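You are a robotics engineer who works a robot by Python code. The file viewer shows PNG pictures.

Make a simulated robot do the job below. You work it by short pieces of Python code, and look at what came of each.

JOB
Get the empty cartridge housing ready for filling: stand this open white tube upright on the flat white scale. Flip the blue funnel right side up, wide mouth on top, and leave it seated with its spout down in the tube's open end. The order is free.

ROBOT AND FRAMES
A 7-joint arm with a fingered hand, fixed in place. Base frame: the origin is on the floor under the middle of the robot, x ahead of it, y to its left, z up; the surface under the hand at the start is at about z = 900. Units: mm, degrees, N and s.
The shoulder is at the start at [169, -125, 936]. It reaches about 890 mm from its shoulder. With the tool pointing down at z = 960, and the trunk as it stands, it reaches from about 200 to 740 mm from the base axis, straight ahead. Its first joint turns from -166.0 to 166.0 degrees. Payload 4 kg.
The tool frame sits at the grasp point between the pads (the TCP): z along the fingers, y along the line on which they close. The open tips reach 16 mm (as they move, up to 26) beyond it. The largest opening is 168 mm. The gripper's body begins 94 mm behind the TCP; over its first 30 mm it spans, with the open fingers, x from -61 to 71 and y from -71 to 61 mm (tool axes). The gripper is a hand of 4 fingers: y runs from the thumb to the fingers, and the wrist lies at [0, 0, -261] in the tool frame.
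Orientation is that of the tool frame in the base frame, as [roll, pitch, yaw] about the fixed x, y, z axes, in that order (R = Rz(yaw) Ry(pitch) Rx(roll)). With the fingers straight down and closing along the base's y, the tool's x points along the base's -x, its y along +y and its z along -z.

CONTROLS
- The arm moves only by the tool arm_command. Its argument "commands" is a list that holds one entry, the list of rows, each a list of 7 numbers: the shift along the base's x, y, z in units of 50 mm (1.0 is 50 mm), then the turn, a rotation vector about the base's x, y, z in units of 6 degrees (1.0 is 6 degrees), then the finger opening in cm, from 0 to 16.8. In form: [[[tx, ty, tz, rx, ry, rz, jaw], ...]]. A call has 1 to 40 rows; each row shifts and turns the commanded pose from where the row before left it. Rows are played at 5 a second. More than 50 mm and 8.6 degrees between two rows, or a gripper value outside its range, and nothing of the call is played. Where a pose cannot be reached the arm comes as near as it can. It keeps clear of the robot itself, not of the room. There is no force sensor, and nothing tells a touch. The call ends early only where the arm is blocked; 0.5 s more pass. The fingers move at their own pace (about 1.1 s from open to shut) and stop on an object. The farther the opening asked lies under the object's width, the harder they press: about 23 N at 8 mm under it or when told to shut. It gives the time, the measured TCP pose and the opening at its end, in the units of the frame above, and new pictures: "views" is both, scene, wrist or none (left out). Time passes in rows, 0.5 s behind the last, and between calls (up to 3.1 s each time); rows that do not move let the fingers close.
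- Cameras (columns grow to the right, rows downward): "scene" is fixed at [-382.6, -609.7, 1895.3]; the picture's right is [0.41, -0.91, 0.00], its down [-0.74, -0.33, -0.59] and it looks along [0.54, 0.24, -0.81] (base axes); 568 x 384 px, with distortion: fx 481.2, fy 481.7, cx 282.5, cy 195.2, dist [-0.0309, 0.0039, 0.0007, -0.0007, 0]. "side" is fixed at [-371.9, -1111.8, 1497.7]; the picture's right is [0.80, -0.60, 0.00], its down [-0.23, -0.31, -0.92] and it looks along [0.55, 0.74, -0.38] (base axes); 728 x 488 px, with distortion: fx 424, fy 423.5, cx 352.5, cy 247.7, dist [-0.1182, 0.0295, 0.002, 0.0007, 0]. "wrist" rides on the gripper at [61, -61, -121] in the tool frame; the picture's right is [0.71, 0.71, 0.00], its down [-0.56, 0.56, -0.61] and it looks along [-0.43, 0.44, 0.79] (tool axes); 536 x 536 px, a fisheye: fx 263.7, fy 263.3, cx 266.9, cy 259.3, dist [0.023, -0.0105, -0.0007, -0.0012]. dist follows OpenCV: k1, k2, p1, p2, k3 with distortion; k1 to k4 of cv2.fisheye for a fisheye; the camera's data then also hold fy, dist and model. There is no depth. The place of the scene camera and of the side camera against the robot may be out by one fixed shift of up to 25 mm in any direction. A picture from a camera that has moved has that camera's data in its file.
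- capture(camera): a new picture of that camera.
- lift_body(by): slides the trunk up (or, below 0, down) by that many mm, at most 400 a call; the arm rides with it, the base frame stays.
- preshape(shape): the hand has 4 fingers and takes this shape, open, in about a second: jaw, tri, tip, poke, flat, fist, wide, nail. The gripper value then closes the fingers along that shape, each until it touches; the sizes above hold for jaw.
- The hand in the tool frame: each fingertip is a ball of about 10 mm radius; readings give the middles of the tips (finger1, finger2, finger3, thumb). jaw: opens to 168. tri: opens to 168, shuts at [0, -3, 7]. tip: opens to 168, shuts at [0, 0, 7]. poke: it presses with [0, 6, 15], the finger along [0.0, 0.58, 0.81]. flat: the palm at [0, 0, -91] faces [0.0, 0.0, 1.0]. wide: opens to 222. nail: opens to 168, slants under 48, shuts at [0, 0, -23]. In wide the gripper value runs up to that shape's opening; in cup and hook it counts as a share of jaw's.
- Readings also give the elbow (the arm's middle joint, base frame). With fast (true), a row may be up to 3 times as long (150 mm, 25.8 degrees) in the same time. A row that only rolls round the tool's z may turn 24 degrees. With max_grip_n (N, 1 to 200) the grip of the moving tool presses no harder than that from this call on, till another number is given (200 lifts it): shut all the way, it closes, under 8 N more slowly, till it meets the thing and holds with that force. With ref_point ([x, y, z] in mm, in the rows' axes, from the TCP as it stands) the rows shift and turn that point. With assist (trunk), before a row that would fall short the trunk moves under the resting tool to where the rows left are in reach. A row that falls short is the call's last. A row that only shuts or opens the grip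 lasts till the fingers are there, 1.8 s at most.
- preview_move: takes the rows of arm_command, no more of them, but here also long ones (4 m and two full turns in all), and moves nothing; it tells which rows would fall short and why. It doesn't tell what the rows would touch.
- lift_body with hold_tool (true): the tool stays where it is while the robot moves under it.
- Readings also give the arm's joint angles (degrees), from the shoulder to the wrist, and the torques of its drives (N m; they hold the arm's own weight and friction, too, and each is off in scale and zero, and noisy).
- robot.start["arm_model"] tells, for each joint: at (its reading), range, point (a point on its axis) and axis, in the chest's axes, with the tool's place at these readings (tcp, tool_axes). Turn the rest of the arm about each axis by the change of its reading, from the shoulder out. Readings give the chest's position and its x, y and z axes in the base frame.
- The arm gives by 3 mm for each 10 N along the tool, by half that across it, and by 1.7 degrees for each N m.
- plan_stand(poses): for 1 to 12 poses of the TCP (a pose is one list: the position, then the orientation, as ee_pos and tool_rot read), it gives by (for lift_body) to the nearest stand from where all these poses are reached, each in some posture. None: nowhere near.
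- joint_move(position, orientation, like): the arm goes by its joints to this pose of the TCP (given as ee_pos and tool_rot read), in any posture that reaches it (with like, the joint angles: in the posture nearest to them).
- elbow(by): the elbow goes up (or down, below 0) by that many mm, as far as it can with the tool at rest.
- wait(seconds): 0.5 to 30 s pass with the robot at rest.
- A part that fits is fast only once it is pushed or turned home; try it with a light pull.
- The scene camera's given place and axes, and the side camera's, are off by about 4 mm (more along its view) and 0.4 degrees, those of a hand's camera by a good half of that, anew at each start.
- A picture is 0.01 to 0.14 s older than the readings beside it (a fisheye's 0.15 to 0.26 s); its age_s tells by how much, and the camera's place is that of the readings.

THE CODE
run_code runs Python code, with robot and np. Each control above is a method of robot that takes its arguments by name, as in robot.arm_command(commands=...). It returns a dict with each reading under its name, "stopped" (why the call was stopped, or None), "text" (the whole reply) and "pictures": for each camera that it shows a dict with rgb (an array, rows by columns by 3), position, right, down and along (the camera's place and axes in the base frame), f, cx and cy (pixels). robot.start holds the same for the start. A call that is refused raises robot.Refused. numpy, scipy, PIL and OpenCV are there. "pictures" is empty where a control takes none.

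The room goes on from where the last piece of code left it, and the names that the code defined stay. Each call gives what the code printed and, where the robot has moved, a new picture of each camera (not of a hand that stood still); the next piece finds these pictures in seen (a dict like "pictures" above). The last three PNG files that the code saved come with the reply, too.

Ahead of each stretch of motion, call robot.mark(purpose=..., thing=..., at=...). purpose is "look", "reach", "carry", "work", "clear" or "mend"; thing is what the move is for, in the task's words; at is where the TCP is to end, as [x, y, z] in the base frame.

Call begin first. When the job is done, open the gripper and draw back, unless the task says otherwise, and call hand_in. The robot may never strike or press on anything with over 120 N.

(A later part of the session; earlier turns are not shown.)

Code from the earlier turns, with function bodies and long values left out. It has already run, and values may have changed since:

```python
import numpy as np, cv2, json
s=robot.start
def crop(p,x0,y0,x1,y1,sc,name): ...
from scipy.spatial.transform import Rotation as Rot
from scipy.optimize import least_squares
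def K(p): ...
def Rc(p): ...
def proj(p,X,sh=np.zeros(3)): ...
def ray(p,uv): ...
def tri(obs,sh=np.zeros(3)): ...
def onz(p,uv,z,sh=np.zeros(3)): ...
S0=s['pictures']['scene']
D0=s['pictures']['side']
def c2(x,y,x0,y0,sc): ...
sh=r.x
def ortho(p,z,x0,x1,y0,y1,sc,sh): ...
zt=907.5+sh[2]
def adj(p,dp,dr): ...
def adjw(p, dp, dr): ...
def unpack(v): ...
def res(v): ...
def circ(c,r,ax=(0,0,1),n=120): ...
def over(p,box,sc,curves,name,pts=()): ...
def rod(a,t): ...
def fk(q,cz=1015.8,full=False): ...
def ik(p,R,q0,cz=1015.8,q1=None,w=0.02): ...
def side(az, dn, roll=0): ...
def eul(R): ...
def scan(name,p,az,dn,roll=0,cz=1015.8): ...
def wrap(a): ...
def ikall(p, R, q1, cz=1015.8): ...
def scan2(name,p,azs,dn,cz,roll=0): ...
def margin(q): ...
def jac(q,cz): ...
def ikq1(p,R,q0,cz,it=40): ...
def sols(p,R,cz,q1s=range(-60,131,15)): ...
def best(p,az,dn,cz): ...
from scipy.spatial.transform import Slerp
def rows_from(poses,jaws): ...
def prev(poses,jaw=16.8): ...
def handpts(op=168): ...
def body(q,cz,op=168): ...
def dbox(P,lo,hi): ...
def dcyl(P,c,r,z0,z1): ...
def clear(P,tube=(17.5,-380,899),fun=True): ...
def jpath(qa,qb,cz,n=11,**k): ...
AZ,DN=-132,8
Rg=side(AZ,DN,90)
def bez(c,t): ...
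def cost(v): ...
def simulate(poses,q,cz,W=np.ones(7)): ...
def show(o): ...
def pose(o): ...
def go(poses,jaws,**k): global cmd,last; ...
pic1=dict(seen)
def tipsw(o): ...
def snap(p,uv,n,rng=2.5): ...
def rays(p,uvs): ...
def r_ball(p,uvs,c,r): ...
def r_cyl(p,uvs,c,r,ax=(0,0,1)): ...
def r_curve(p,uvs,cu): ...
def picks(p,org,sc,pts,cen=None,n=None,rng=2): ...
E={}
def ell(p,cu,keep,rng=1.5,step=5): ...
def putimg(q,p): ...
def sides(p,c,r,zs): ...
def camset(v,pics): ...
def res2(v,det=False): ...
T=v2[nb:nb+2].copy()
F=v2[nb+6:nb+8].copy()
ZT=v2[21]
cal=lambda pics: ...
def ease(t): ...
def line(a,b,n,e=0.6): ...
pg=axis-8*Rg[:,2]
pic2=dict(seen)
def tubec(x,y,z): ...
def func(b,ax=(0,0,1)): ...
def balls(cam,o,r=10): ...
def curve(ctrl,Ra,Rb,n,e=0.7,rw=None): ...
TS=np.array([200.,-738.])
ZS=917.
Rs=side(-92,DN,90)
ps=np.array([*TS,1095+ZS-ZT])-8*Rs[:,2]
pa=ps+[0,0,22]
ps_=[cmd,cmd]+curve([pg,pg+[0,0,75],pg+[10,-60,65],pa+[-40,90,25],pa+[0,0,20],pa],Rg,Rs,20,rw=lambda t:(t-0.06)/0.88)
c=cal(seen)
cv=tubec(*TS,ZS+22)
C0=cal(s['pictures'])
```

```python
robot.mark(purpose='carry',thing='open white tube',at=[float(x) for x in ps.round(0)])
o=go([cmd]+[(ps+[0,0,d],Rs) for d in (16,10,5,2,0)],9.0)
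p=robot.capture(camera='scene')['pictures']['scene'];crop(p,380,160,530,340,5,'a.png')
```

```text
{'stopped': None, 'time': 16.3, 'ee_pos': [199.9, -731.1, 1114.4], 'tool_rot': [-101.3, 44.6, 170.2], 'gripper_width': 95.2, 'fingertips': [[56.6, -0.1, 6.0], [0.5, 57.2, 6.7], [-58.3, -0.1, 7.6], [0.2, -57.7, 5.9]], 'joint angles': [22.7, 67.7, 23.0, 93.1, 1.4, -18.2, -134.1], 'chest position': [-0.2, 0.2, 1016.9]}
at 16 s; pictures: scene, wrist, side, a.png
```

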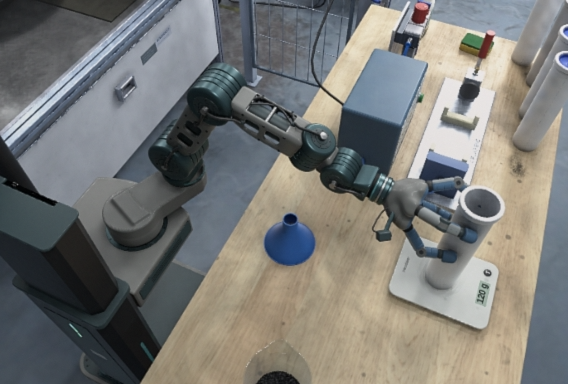

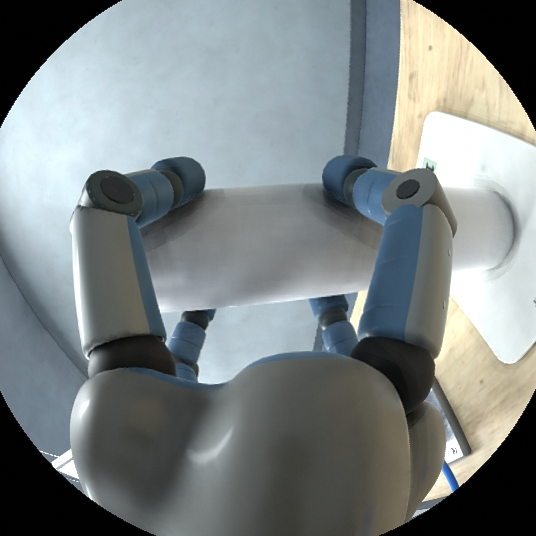

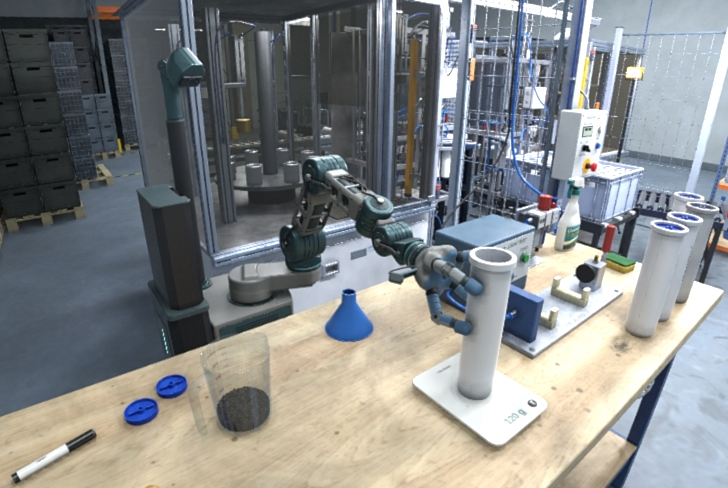

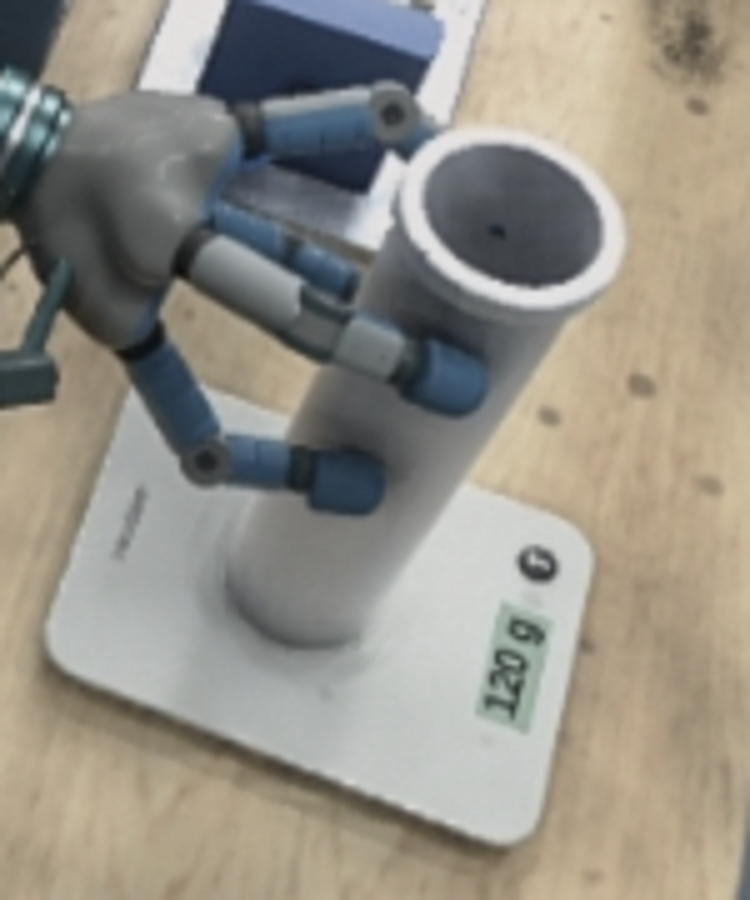

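```python
c=cal(seen);c2w=cal(pic2)['W']
def r_cone(p,uvs,b,r0,k,ax=(0,0,1)):
    ax=np.array(ax,float);ax/=np.linalg.norm(ax);hs=np.linspace(0,80,161);Cn=np.array(b)+np.outer(hs,ax);al=np.arctan(k)
    Cs=Cn-np.outer((r0-k*hs)*k,ax);rs=(r0-k*hs)/np.cos(al);V=Cs-p['position'];o=[]
    for d in rays(p,uvs):
        e=(np.linalg.norm(np.cross(d,V),axis=1)-rs)/np.linalg.norm(V,axis=1)*p['f'];o.append(e.min())
    return np.array(o)
def conepts(p,b,r0,k,hs,ax=(0,0,1),rng=2):
    ax=np.array(ax,float);ax/=np.linalg.norm(ax);o=[]
    for h in hs:
        cc=np.array(b)+h*ax;cu=circ(cc,r0-k*h,ax,361);n=(cu-cc)/(r0-k*h)+k*ax;g=((cu-p['position'])*n).sum(1)
        for i in np.nonzero(g[:-1]*g[1:]<0)[0]:
            u=proj(p,cu[i])[0];nn=proj(p,cu[i]+n[i])[0]-u;o.append(snap(p,u,nn,rng))
    return np.array(o)
b0=[*F,ZT];ED=conepts(c['D'],b0,61,0.58,range(10,70,8));ES=conepts(c['S'],b0,61,0.58,range(10,60,8))
EW=np.r_[picks(pic2['wrist'],(110,130),3,[(1015,888),(1050,896),(1090,905)],n=(-0.2,1)),picks(pic2['wrist'],(110,130),3,[(985,672),(1005,632)],n=(1,0.5))]
EWr=picks(pic2['wrist'],(110,130),3,[(1110,549),(1170,563),(1225,615),(1258,680),(1270,760),(1250,845),(1200,898),(1150,912)],cen=(1135,730))
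ESr=ell(c['S'],circ(b0,61.3),lambda u,m:u[1]>m[1]-8);EDr=ell(c['D'],circ(b0,61.3),lambda u,m:u[1]>m[1])
W1=cal(pic1)['W']
def rf(v):
    b=[v[0],v[1],ZT];cf=circ([v[0],v[1],ZT+0.5],v[4])
    return np.r_[r_cone(c['D'],ED,b,v[2],v[3])-v[5],r_cone(c2w,EW,b,v[2],v[3]),r_curve(c2w,EWr,cf),r_curve(W1,E['w_rim'],cf),0.5*r_curve(c['S'],ESr,cf),0.5*r_curve(c['D'],EDr,cf),v[5]*3]
r=least_squares(rf,[*F,61,0.58,61.3,0],loss='soft_l1');print(r.x,r.fun.std(),r.fun[:len(ED)+5].round(1))
print('spout top',tri([(C0['S'],c2(563,274,210,180,7)),(C0['D'],c2(595,492,250,210,6))]))
F=r.x[:2].copy()
AZF,DNF=-118,10
Rf=side(AZF,DNF,90);df=np.array([np.cos(np.radians(AZF)),np.sin(np.radians(AZF)),0]);pf=np.array([*F,ZT+80.7])+5.6*df
pb=ps-45*Rs[:,2];pfp=pf+[0,0,32]
path=[cmd,cmd,cmd,cmd]+curve([ps,ps-150*Rs[:,2],pf+[10,-90,165],pf+[0,0,150],pfp],Rs,Rf,21,rw=lambda t:(t-0.14)/0.7)
qs=simulate(path,last['joint angles'],1016.9)
for (p,R),q in list(zip(path[1:],qs))[2::2]:
    H=handpts(168);print(p.round(0),q.round(0),clear(np.c_[p+H[:,:3]@R.T,H[:,3]],tube=(*TS,ZS)))
print(prev(path+[(pf,Rf),(pf+[0,0,60],Rf)]))
```

```text
[ 149.92 -389.33   62.15    0.62   61.89   -0.42] 0.6643481058188857 [-0.1 -0.4 -0.3 -0.5 -0.1 -0.5 -0.  -0.2 -0.  -0.3 -0.  -0.3  0.1 -0.1  0.2 -0.1  0.2  0.2 -0.3  0.1  3.3]
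spout top (array([ 150.48, -389.49,  999.82]), [array([-0.1,  0.1]), array([ 0.1, -0. ])])
[ 200. -730. 1114.] [  22.   68.   23.   93.    2.  -18. -134.] {'table': 136, 'box': 188, 'fix': 110, 'beaker': 243, 'tube': 14, 'funnel': 150}
[ 201. -711. 1116.] [  20.   70.   20.   97.    1.  -19. -134.] {'table': 138, 'box': 183, 'fix': 110, 'beaker': 239, 'tube': 17, 'funnel': 143}
[ 200. -680. 1121.] [  17.   74.   15.  103.    1.  -20. -135.] {'table': 142, 'box': 179, 'fix': 112, 'beaker': 233, 'tube': 26, 'funnel': 133}
[ 196. -638. 1126.] [  12.   77.    9.  109.    6.  -20. -132.] {'table': 147, 'box': 176, 'fix': 117, 'beaker': 234, 'tube': 47, 'funnel': 133}
[ 189. -591. 1130.] [   6.   80.    4.  115.   15.  -20. -128.] {'table': 152, 'box': 172, 'fix': 126, 'beaker': 235, 'tube': 79, 'funnel': 112}
[ 179. -540. 1132.] [  -1.   82.   -1.  121.   24.  -18. -123.] {'table': 153, 'box': 176, 'fix': 137, 'beaker': 219, 'tube': 118, 'funnel': 98}
[ 167. -489. 1127.] [  -7.   83.   -5.  127.   35.  -17. -117.] {'table': 149, 'box': 178, 'fix': 148, 'beaker': 211, 'tube': 161, 'funnel': 71}
[ 156. -442. 1111.] [ -14.   82.   -6.  132.   46.  -16. -109.] {'table': 132, 'box': 186, 'fix': 156, 'beaker': 214, 'tube': 202, 'funnel': 47}
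[ 150. -411. 1080.] [-18.  81.  -1. 137.  57. -16. -97.] {'table': 102, 'box': 193, 'fix': 164, 'beaker': 221, 'tube': 233, 'funnel': 30}
[ 148. -397. 1045.] [-21.  81.   5. 141.  62. -20. -87.] {'table': 67, 'box': 200, 'fix': 170, 'beaker': 214, 'tube': 247, 'funnel': 30}
[ 147. -394. 1020.] [-22.  81.  11. 143.  65. -23. -79.] {'table': 42, 'box': 201, 'fix': 171, 'beaker': 211, 'tube': 250, 'funnel': 19}
every row is in reach
at 16 s; pictures: scene, wrist, side
```

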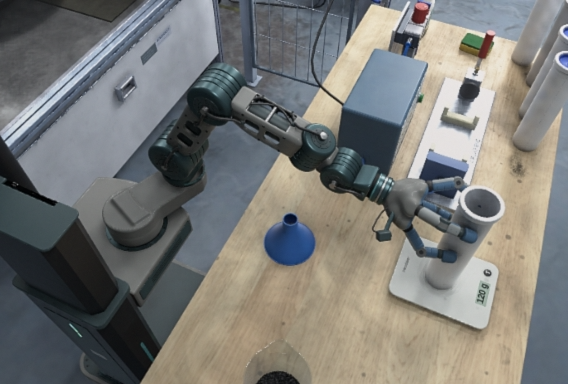

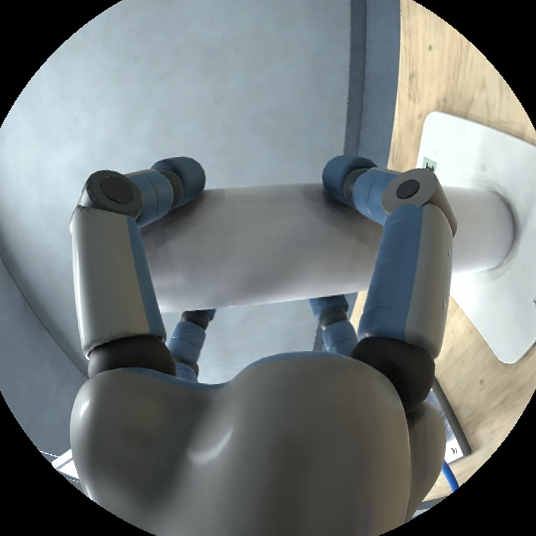

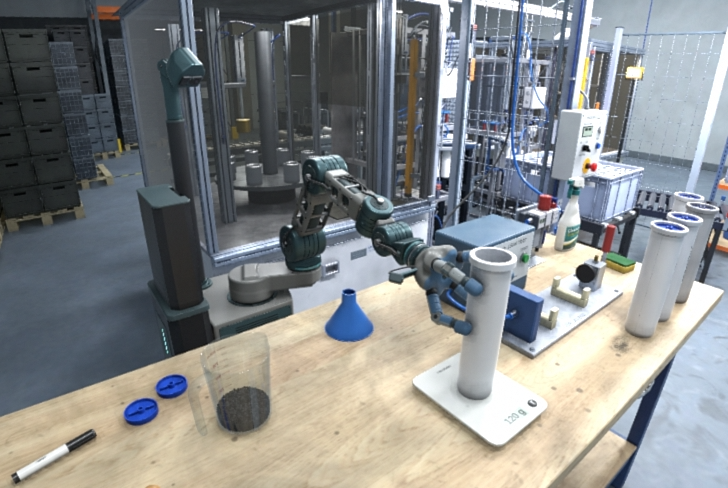

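```python
robot.mark(purpose='clear',thing='open white tube',at=[float(x) for x in ps.round(0)])
o=go([cmd]*4,[11.0,13.0,16.0])
robot.mark(purpose='reach',thing='blue funnel',at=[float(x) for x in pf.round(0)])
o=go([cmd]+path[4:],16.8)
print(o['text'])
```

```text
{'stopped': None, 'time': 18.6, 'ee_pos': [199.8, -731.0, 1114.3], 'tool_rot': [-101.4, 44.6, 170.2], 'gripper_width': 160.4, 'fingertips': [[88.9, -0.2, 7.4], [0.1, 89.4, 7.1], [-90.9, 0.5, 7.0], [0.1, -89.0, 7.6]], 'joint angles': [22.7, 67.7, 23.0, 93.2, 1.4, -18.2, -134.1], 'chest position': [-0.2, 0.3, 1016.9]}
{'stopped': None, 'time': 23.1, 'ee_pos': [147.2, -394.1, 1011.8], 'tool_rot': [-104.2, 43.9, 142.1], 'gripper_width': 168.0, 'fingertips': [[93.9, 0.1, 5.8], [0.5, 93.6, 7.2], [-93.9, 0.0, 6.5], [-0.6, -92.4, 6.8]], 'joint angles': [-24.9, 85.5, 12.8, 140.3, 64.4, -23.2, -80.4], 'chest position': [0.6, -0.8, 1011.0]}
time: 23.1
ee_pos: [147.2, -394.1, 1011.8]
tool_rot: [-104.2, 43.9, 142.1]
gripper_width: 168.0
shape: jaw
fingertips: [[93.9, 0.1, 5.8], [0.5, 93.6, 7.2], [-93.9, 0.0, 6.5], [-0.6, -92.4, 6.8]]
joint angles: [-24.9, 85.5, 12.8, 140.3, 64.4, -23.2, -80.4]
joint torques: [-1.53, -0.41, -12.29, -3.79, 2.87, -0.91, -0.04]
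elbow: [254.3, -12.0, 1261.2]
joints allow a turn about the tool's z of: [260.0, -90.0]
trunk travel left (down, up): [-502.0, 88.0]
chest position: [0.6, -0.8, 1011.0]
chest axes: [[1.0, 0.0, 0.0], [0.0, 1.0, 0.0], [0.0, 0.0, 1.0]]
at 23 s; pictures: scene, wrist, side
```

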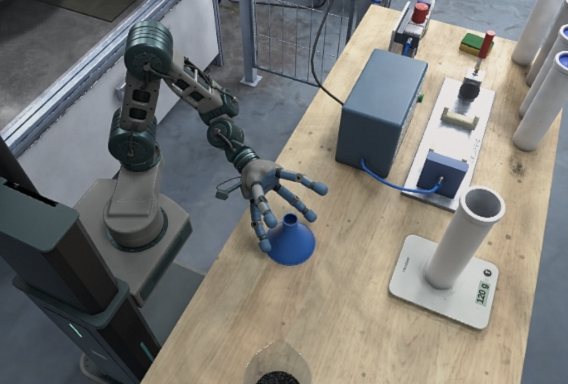

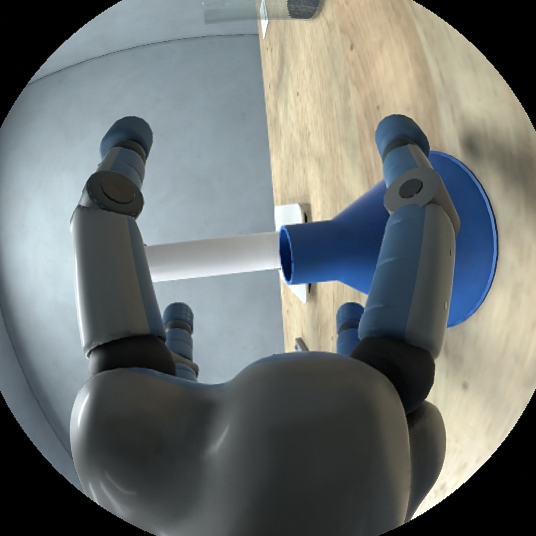

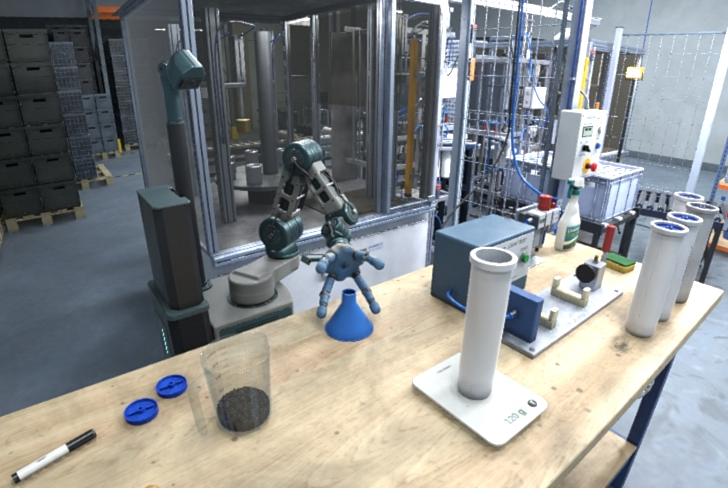

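```python
pic4=dict(seen);st4=last;c=cal(seen)
def func(b,ax=(0,0,1)):
    ax=np.array(ax,float);ax/=np.linalg.norm(ax);b=np.array(b,float)
    return [circ(b,61.7,ax),circ(b+25*ax,62-25*.61,ax),circ(b+50*ax,62-50*.61,ax),circ(b+74*ax,17,ax),circ(b+100.5*ax,16.8,ax)]
cv=func([*F,ZT])+tubec(*TS,ZS+1)
over(c['W'],(250,100,520,360),4,cv+balls(c['W'],last),'a.png',tipsw(last))
over(c['S'],(230,160,340,280),8,cv+balls(c['S'],last),'b.png',tipsw(last))
over(c['D'],(300,235,400,350),8,cv+balls(c['D'],last),'c.png',tipsw(last))
print(tipsw(last))
```

```text
[array([  91.2 , -357.6 ,  945.59]), array([ 207.35, -420.67,  944.8 ]), array([ 197.59, -441.31, 1075.76]), array([  81.47, -380.01, 1075.56])]
at 23 s; pictures: a.png, b.png, c.png
```

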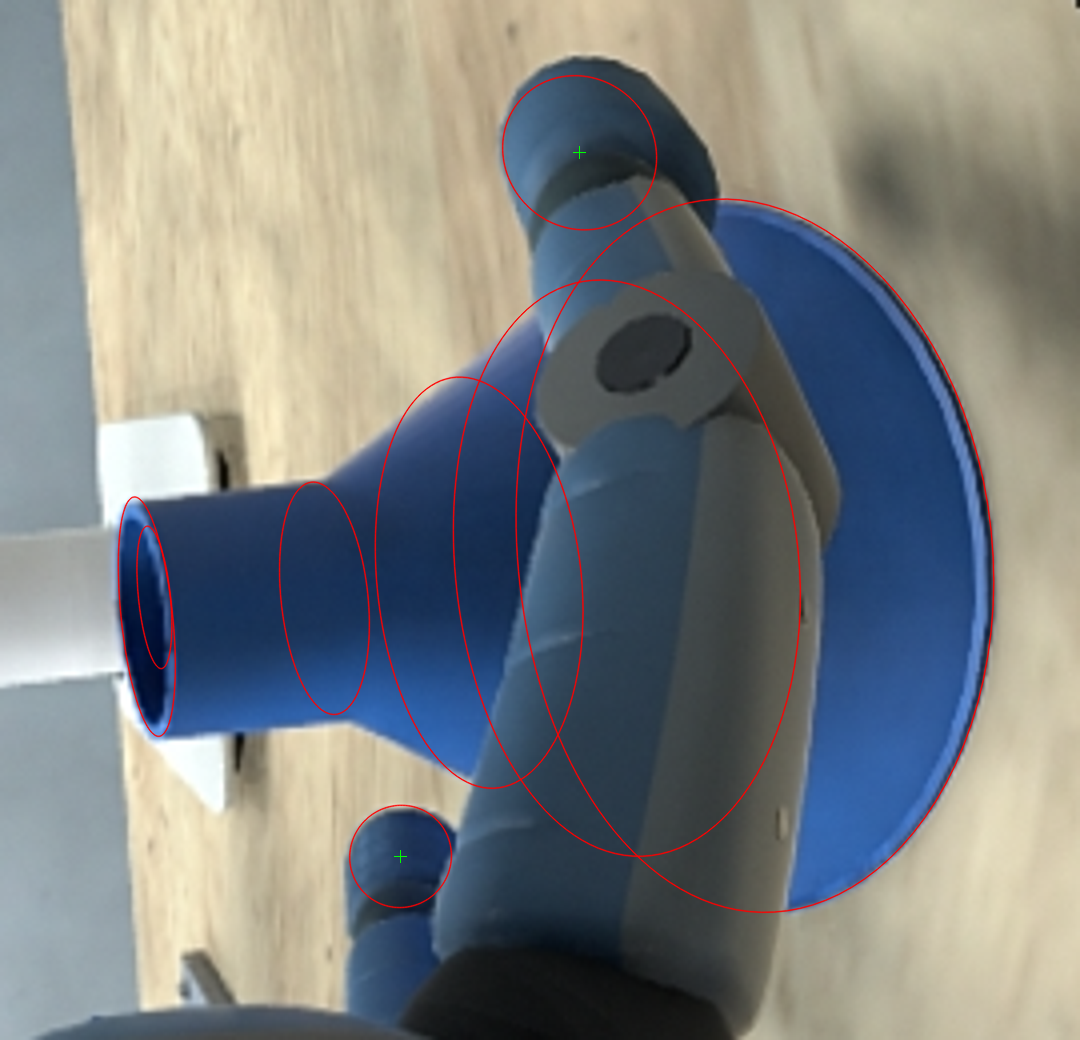

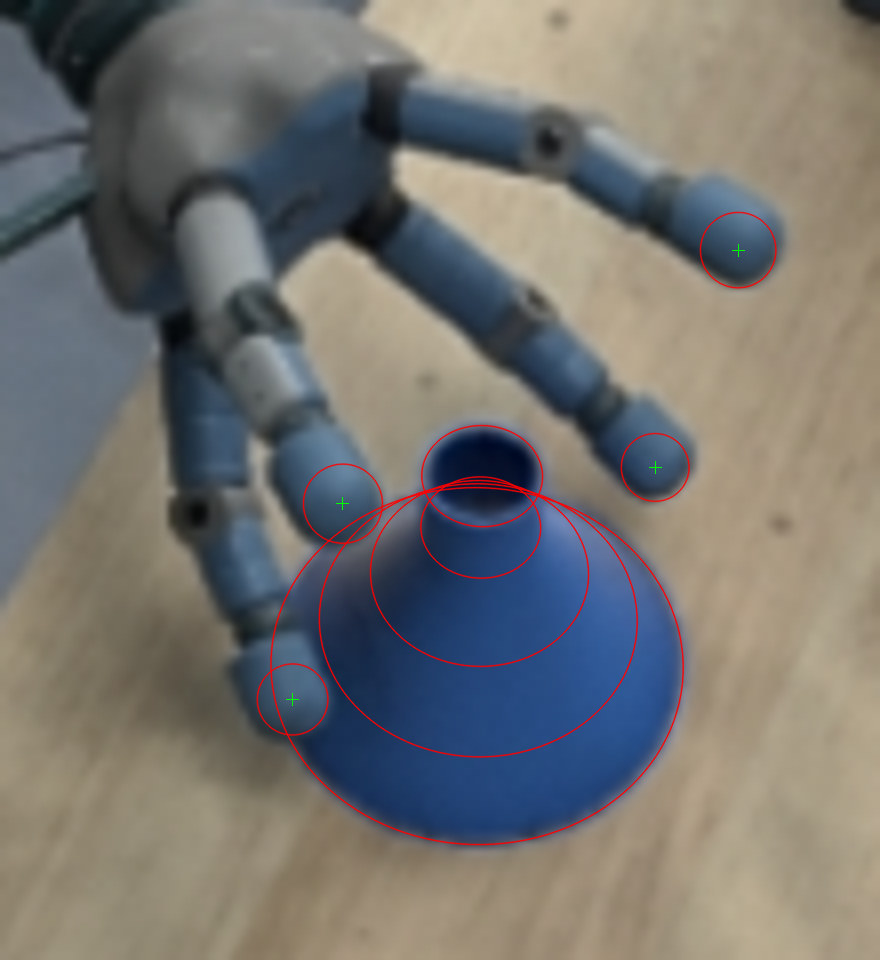

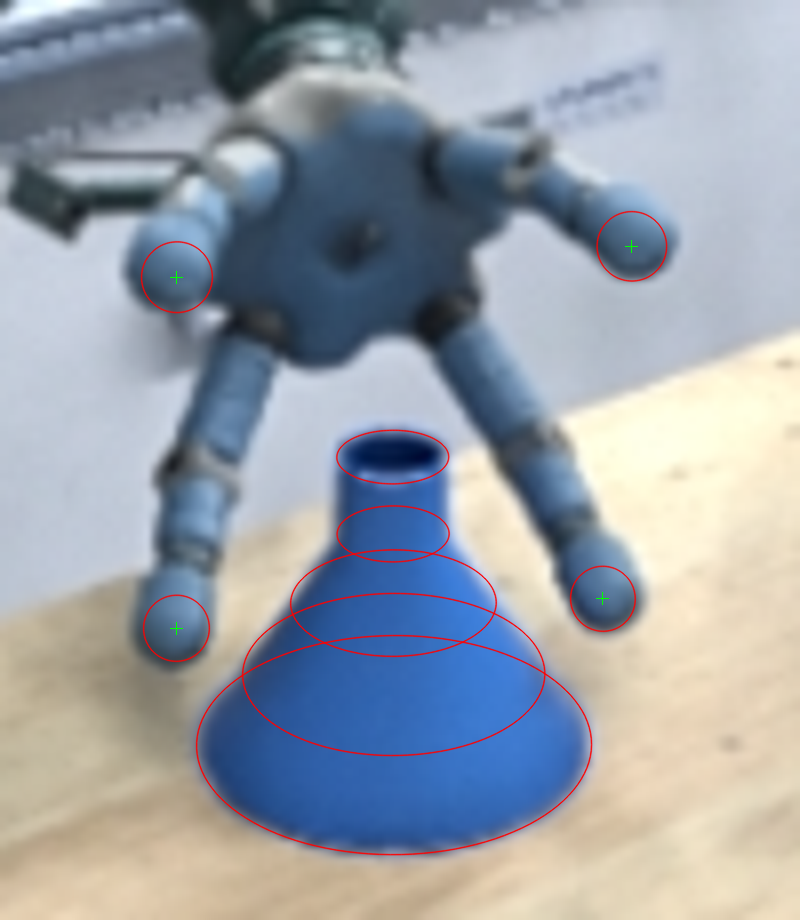

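```python
pf=np.array([*F,ZT+84])+7.5*df+np.array([0.4,-0.2,0])
robot.mark(purpose='reach',thing='blue funnel',at=[float(x) for x in pf.round(0)])
pth=[cmd]+line(cmd,(pf,Rf),5)+[(pf,Rf)]*5
o=go(pth,[16.8]*6+[16.0,15.2,14.5,13.8],max_grip_n=15)
print(tipsw(o))
```

```text
{'stopped': None, 'time': 26.8, 'ee_pos': [147.4, -396.5, 984.0], 'tool_rot': [-104.1, 43.8, 142.1], 'gripper_width': 138.9, 'fingertips': [[75.0, -0.3, 7.4], [-0.3, 74.9, 7.3], [-75.1, -0.2, 8.4], [0.2, -75.9, 7.6]], 'joint angles': [-29.0, 89.6, 20.5, 137.8, 66.5, -25.4, -75.2], 'chest position': [-0.7, -0.2, 1008.7]}
[array([ 101.06, -369.61,  931.  ]), array([ 195.08, -419.46,  930.49]), array([ 186.15, -437.05, 1034.64]), array([  92.21, -386.31, 1035.66])]
at 27 s; pictures: scene, wrist, side
```

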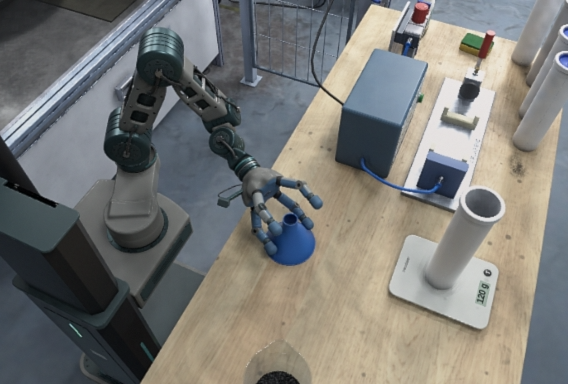

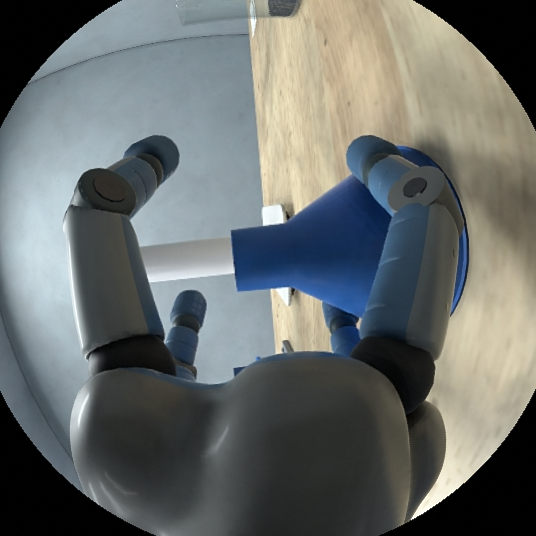

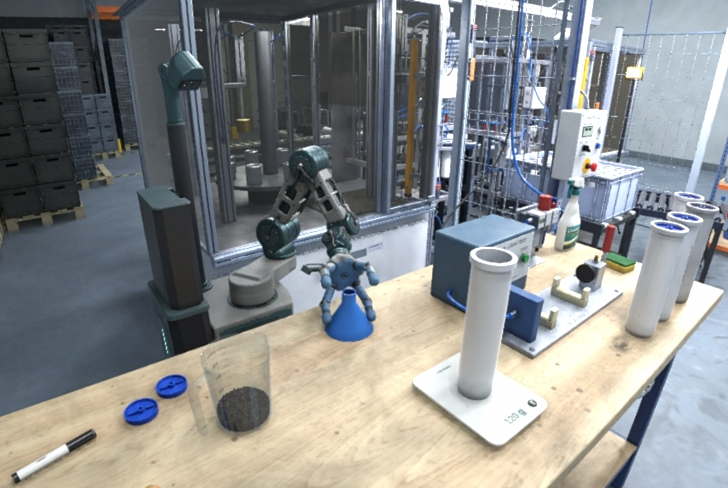

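```python
pic5=dict(seen);st5=last;c=cal(seen)
cv=func([*F,ZT])
over(c['W'],(215,110,485,370),4,cv+balls(c['W'],last),'a.png',tipsw(last))
over(c['S'],(230,160,340,280),8,cv+balls(c['S'],last),'b.png',tipsw(last))
over(c['D'],(300,235,400,350),8,cv[:1]+cv[-1:]+balls(c['D'],last),'c.png',tipsw(last))
print(last['text'])
```

```text
time: 26.8
ee_pos: [147.4, -396.5, 984.0]
tool_rot: [-104.1, 43.8, 142.1]
gripper_width: 138.9
shape: jaw
fingertips: [[75.0, -0.3, 7.4], [-0.3, 74.9, 7.3], [-75.1, -0.2, 8.4], [0.2, -75.9, 7.6]]
joint angles: [-29.0, 89.6, 20.5, 137.8, 66.5, -25.4, -75.2]
joint torques: [-1.42, 0.02, -13.61, -3.12, 2.75, -0.8, 0.03]
elbow: [266.8, -27.9, 1241.0]
joints allow a turn about the tool's z of: [260.0, -100.0]
trunk travel left (down, up): [-496.0, 94.0]
chest position: [-0.7, -0.2, 1008.7]
chest axes: [[1.0, 0.0, 0.0], [0.0, 1.0, -0.0001], [0.0, 0.0001, 1.0]]
at 27 s; pictures: a.png, b.png, c.png
```

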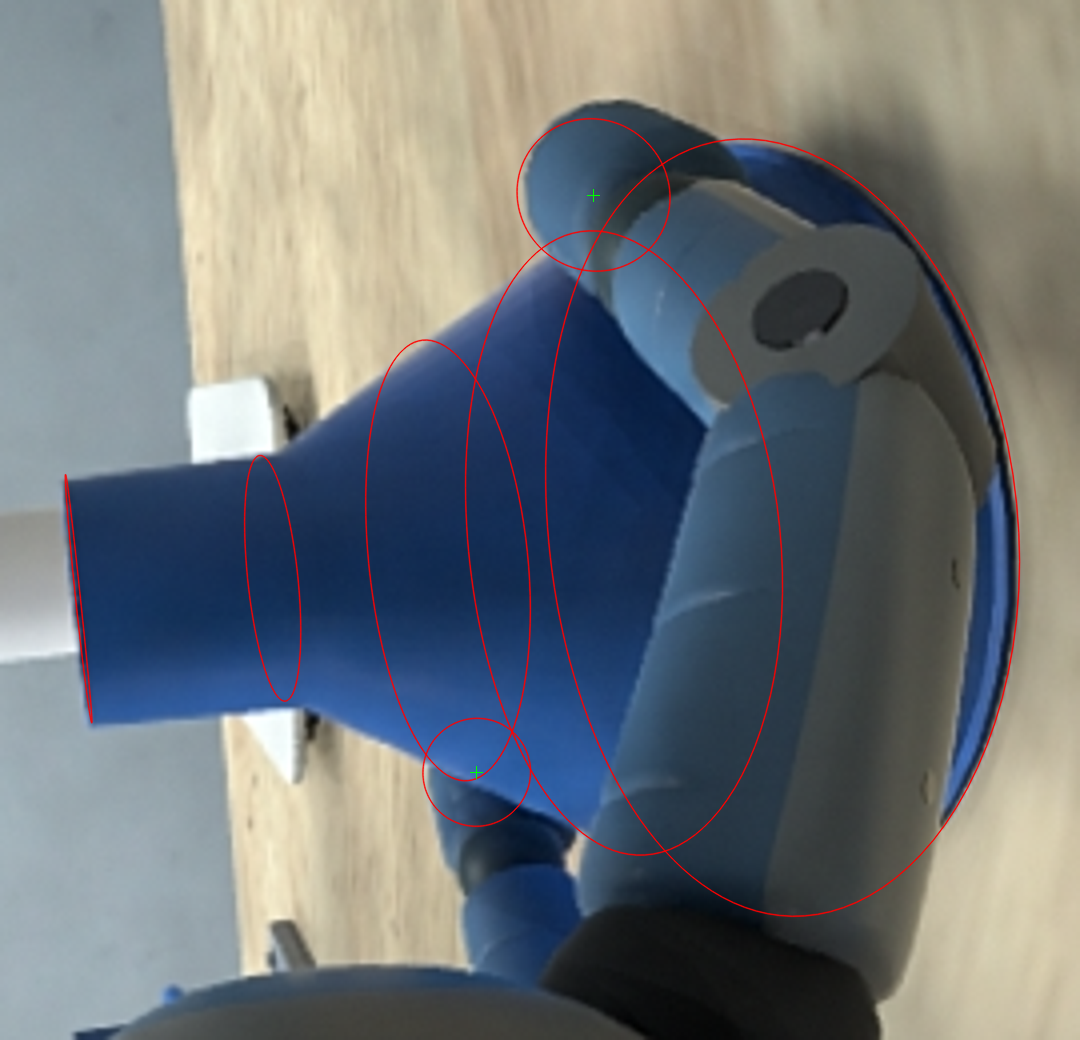

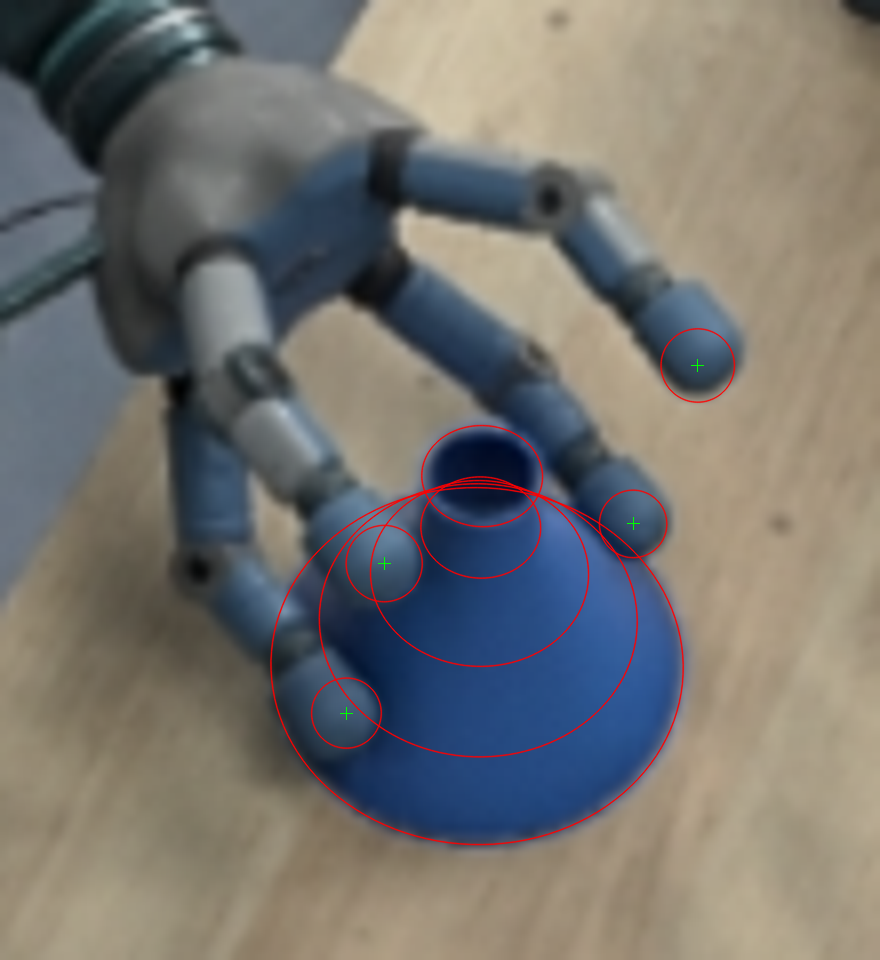

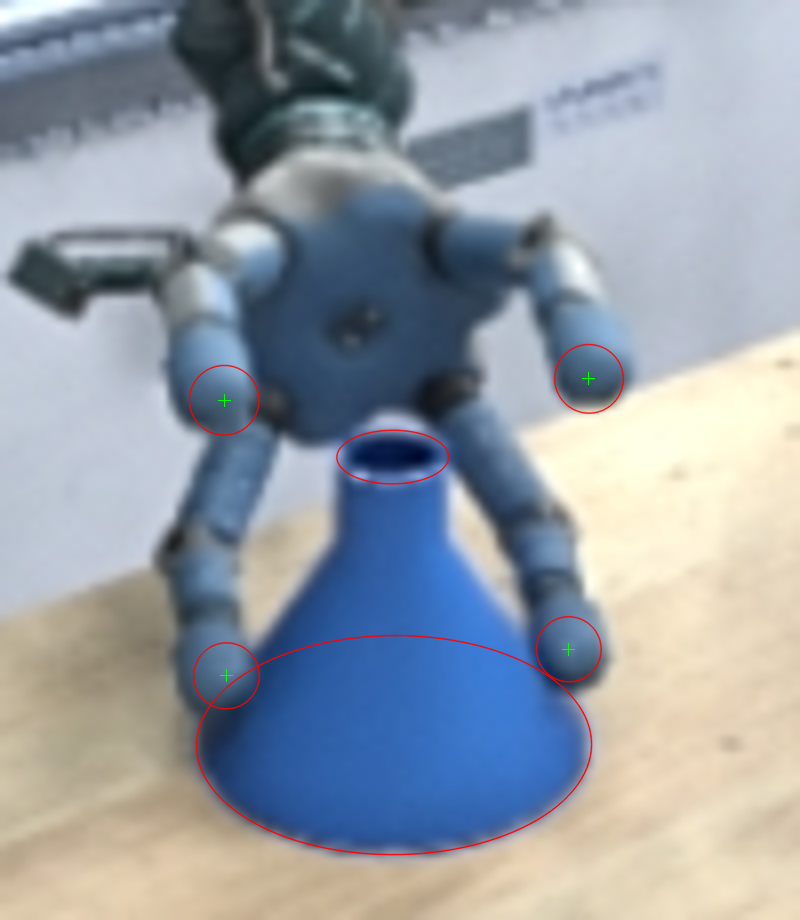

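```python
robot.mark(purpose='reach',thing='blue funnel',at=[float(x) for x in pf.round(0)])
o=go([cmd]*3,[13.3,12.8])
def look(n=None):
    c=cal({k:robot.capture(camera=k)['pictures'][k] for k in ('scene','side','wrist')});return c
c=look()
over(c['W'],(215,110,485,370),4,cv+balls(c['W'],last),'a.png',tipsw(last))
over(c['D'],(300,235,400,350),8,cv[:1]+cv[-1:]+balls(c['D'],last),'c.png',tipsw(last))
```

```text
{'stopped': None, 'time': 27.9, 'ee_pos': [147.3, -396.6, 984.0], 'tool_rot': [-104.1, 43.8, 142.1], 'gripper_width': 126.5, 'fingertips': [[74.0, 0.0, 7.3], [0.3, 72.8, 5.6], [-72.8, -0.1, 7.8], [0.1, -72.8, 6.3]], 'joint angles': [-29.0, 89.6, 20.5, 137.8, 66.5, -25.4, -75.2], 'chest position': [-0.7, -0.2, 1008.6]}
at 28 s; pictures: scene, wrist, side, a.png, c.png
```

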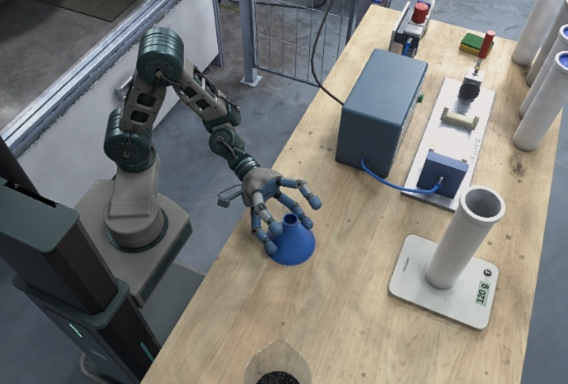

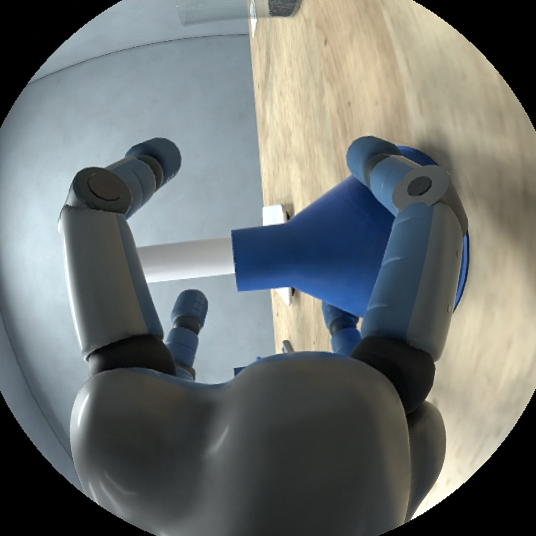

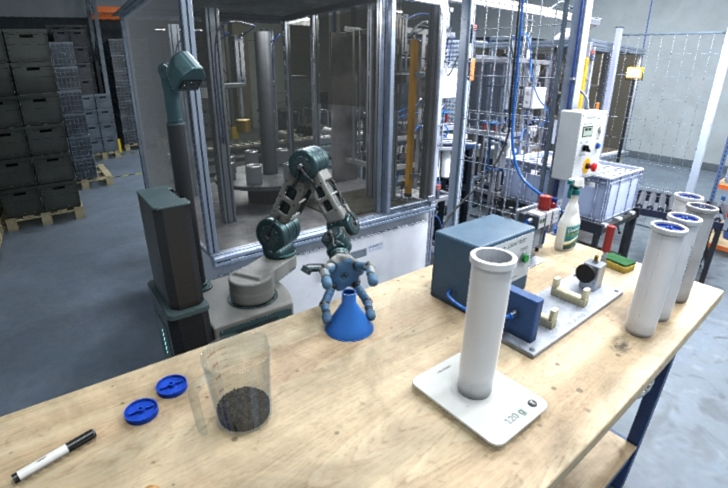

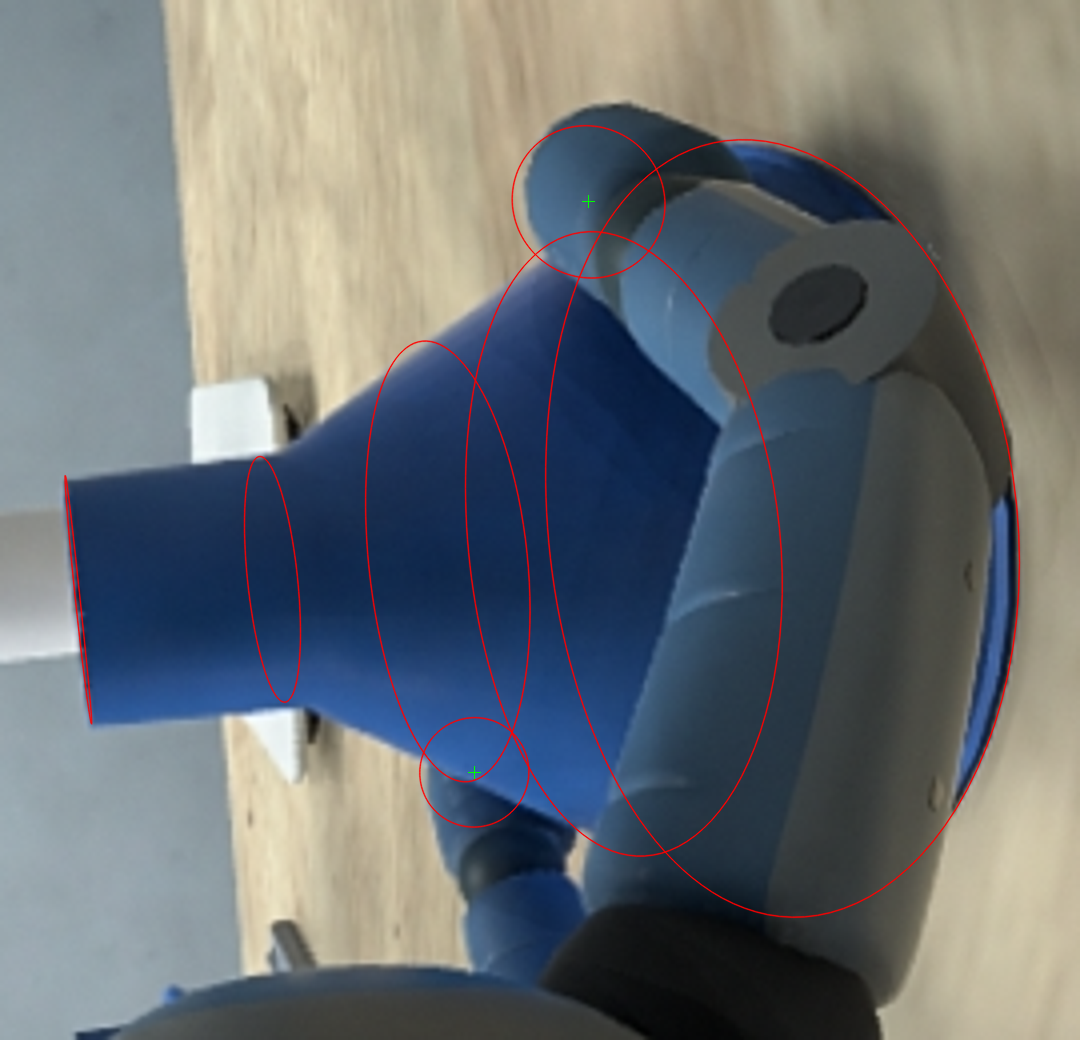

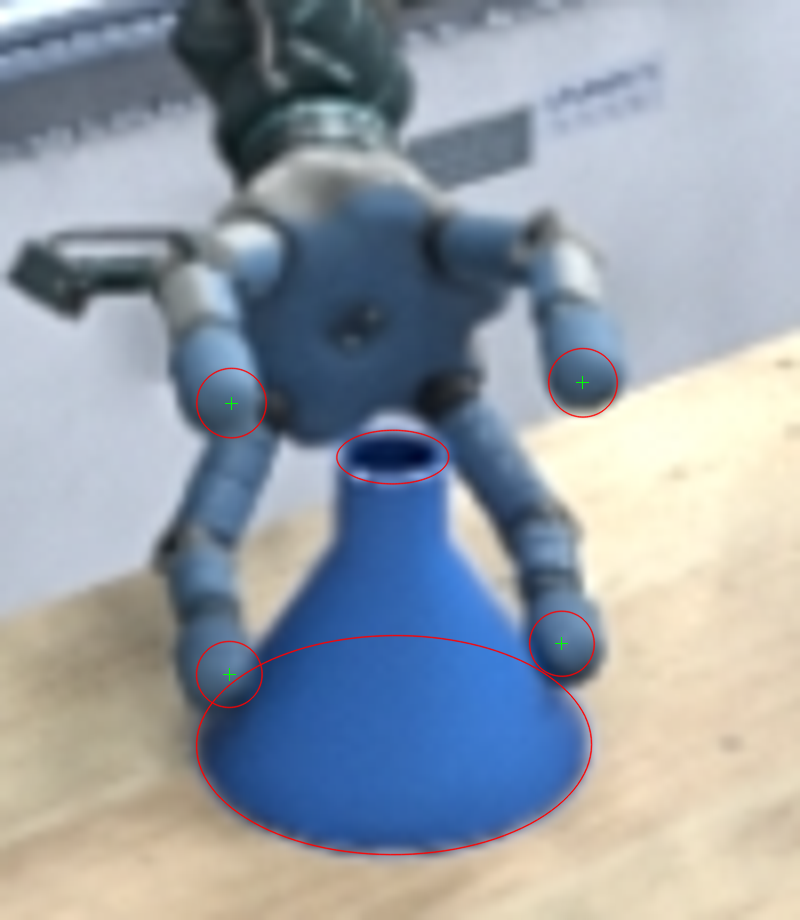

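```python
o=go([cmd]*3,[12.2,11.6])
c=look()
over(c['W'],(215,110,485,370),4,cv+balls(c['W'],last),'a.png',tipsw(last))
over(c['D'],(300,235,400,350),8,cv[:1]+cv[-1:]+balls(c['D'],last),'c.png',tipsw(last))
print(tipsw(o))
```

```text
{'stopped': None, 'time': 29.1, 'ee_pos': [146.3, -396.3, 985.6], 'tool_rot': [-104.0, 44.1, 142.2], 'gripper_width': 115.9, 'fingertips': [[67.8, 1.0, 5.7], [-0.3, 68.1, 6.5], [-66.7, 0.2, 6.3], [-0.4, -67.0, 6.9]], 'joint angles': [-28.9, 89.6, 20.5, 137.8, 66.6, -25.4, -75.2], 'chest position': [-0.8, -0.1, 1008.7]}
[array([ 105.88, -371.64,  936.73]), array([ 189.9 , -417.25,  937.23]), array([ 181.38, -431.18, 1030.78]), array([  97.66, -387.56, 1031.36])]
at 29 s; pictures: scene, wrist, side, a.png, c.png
```

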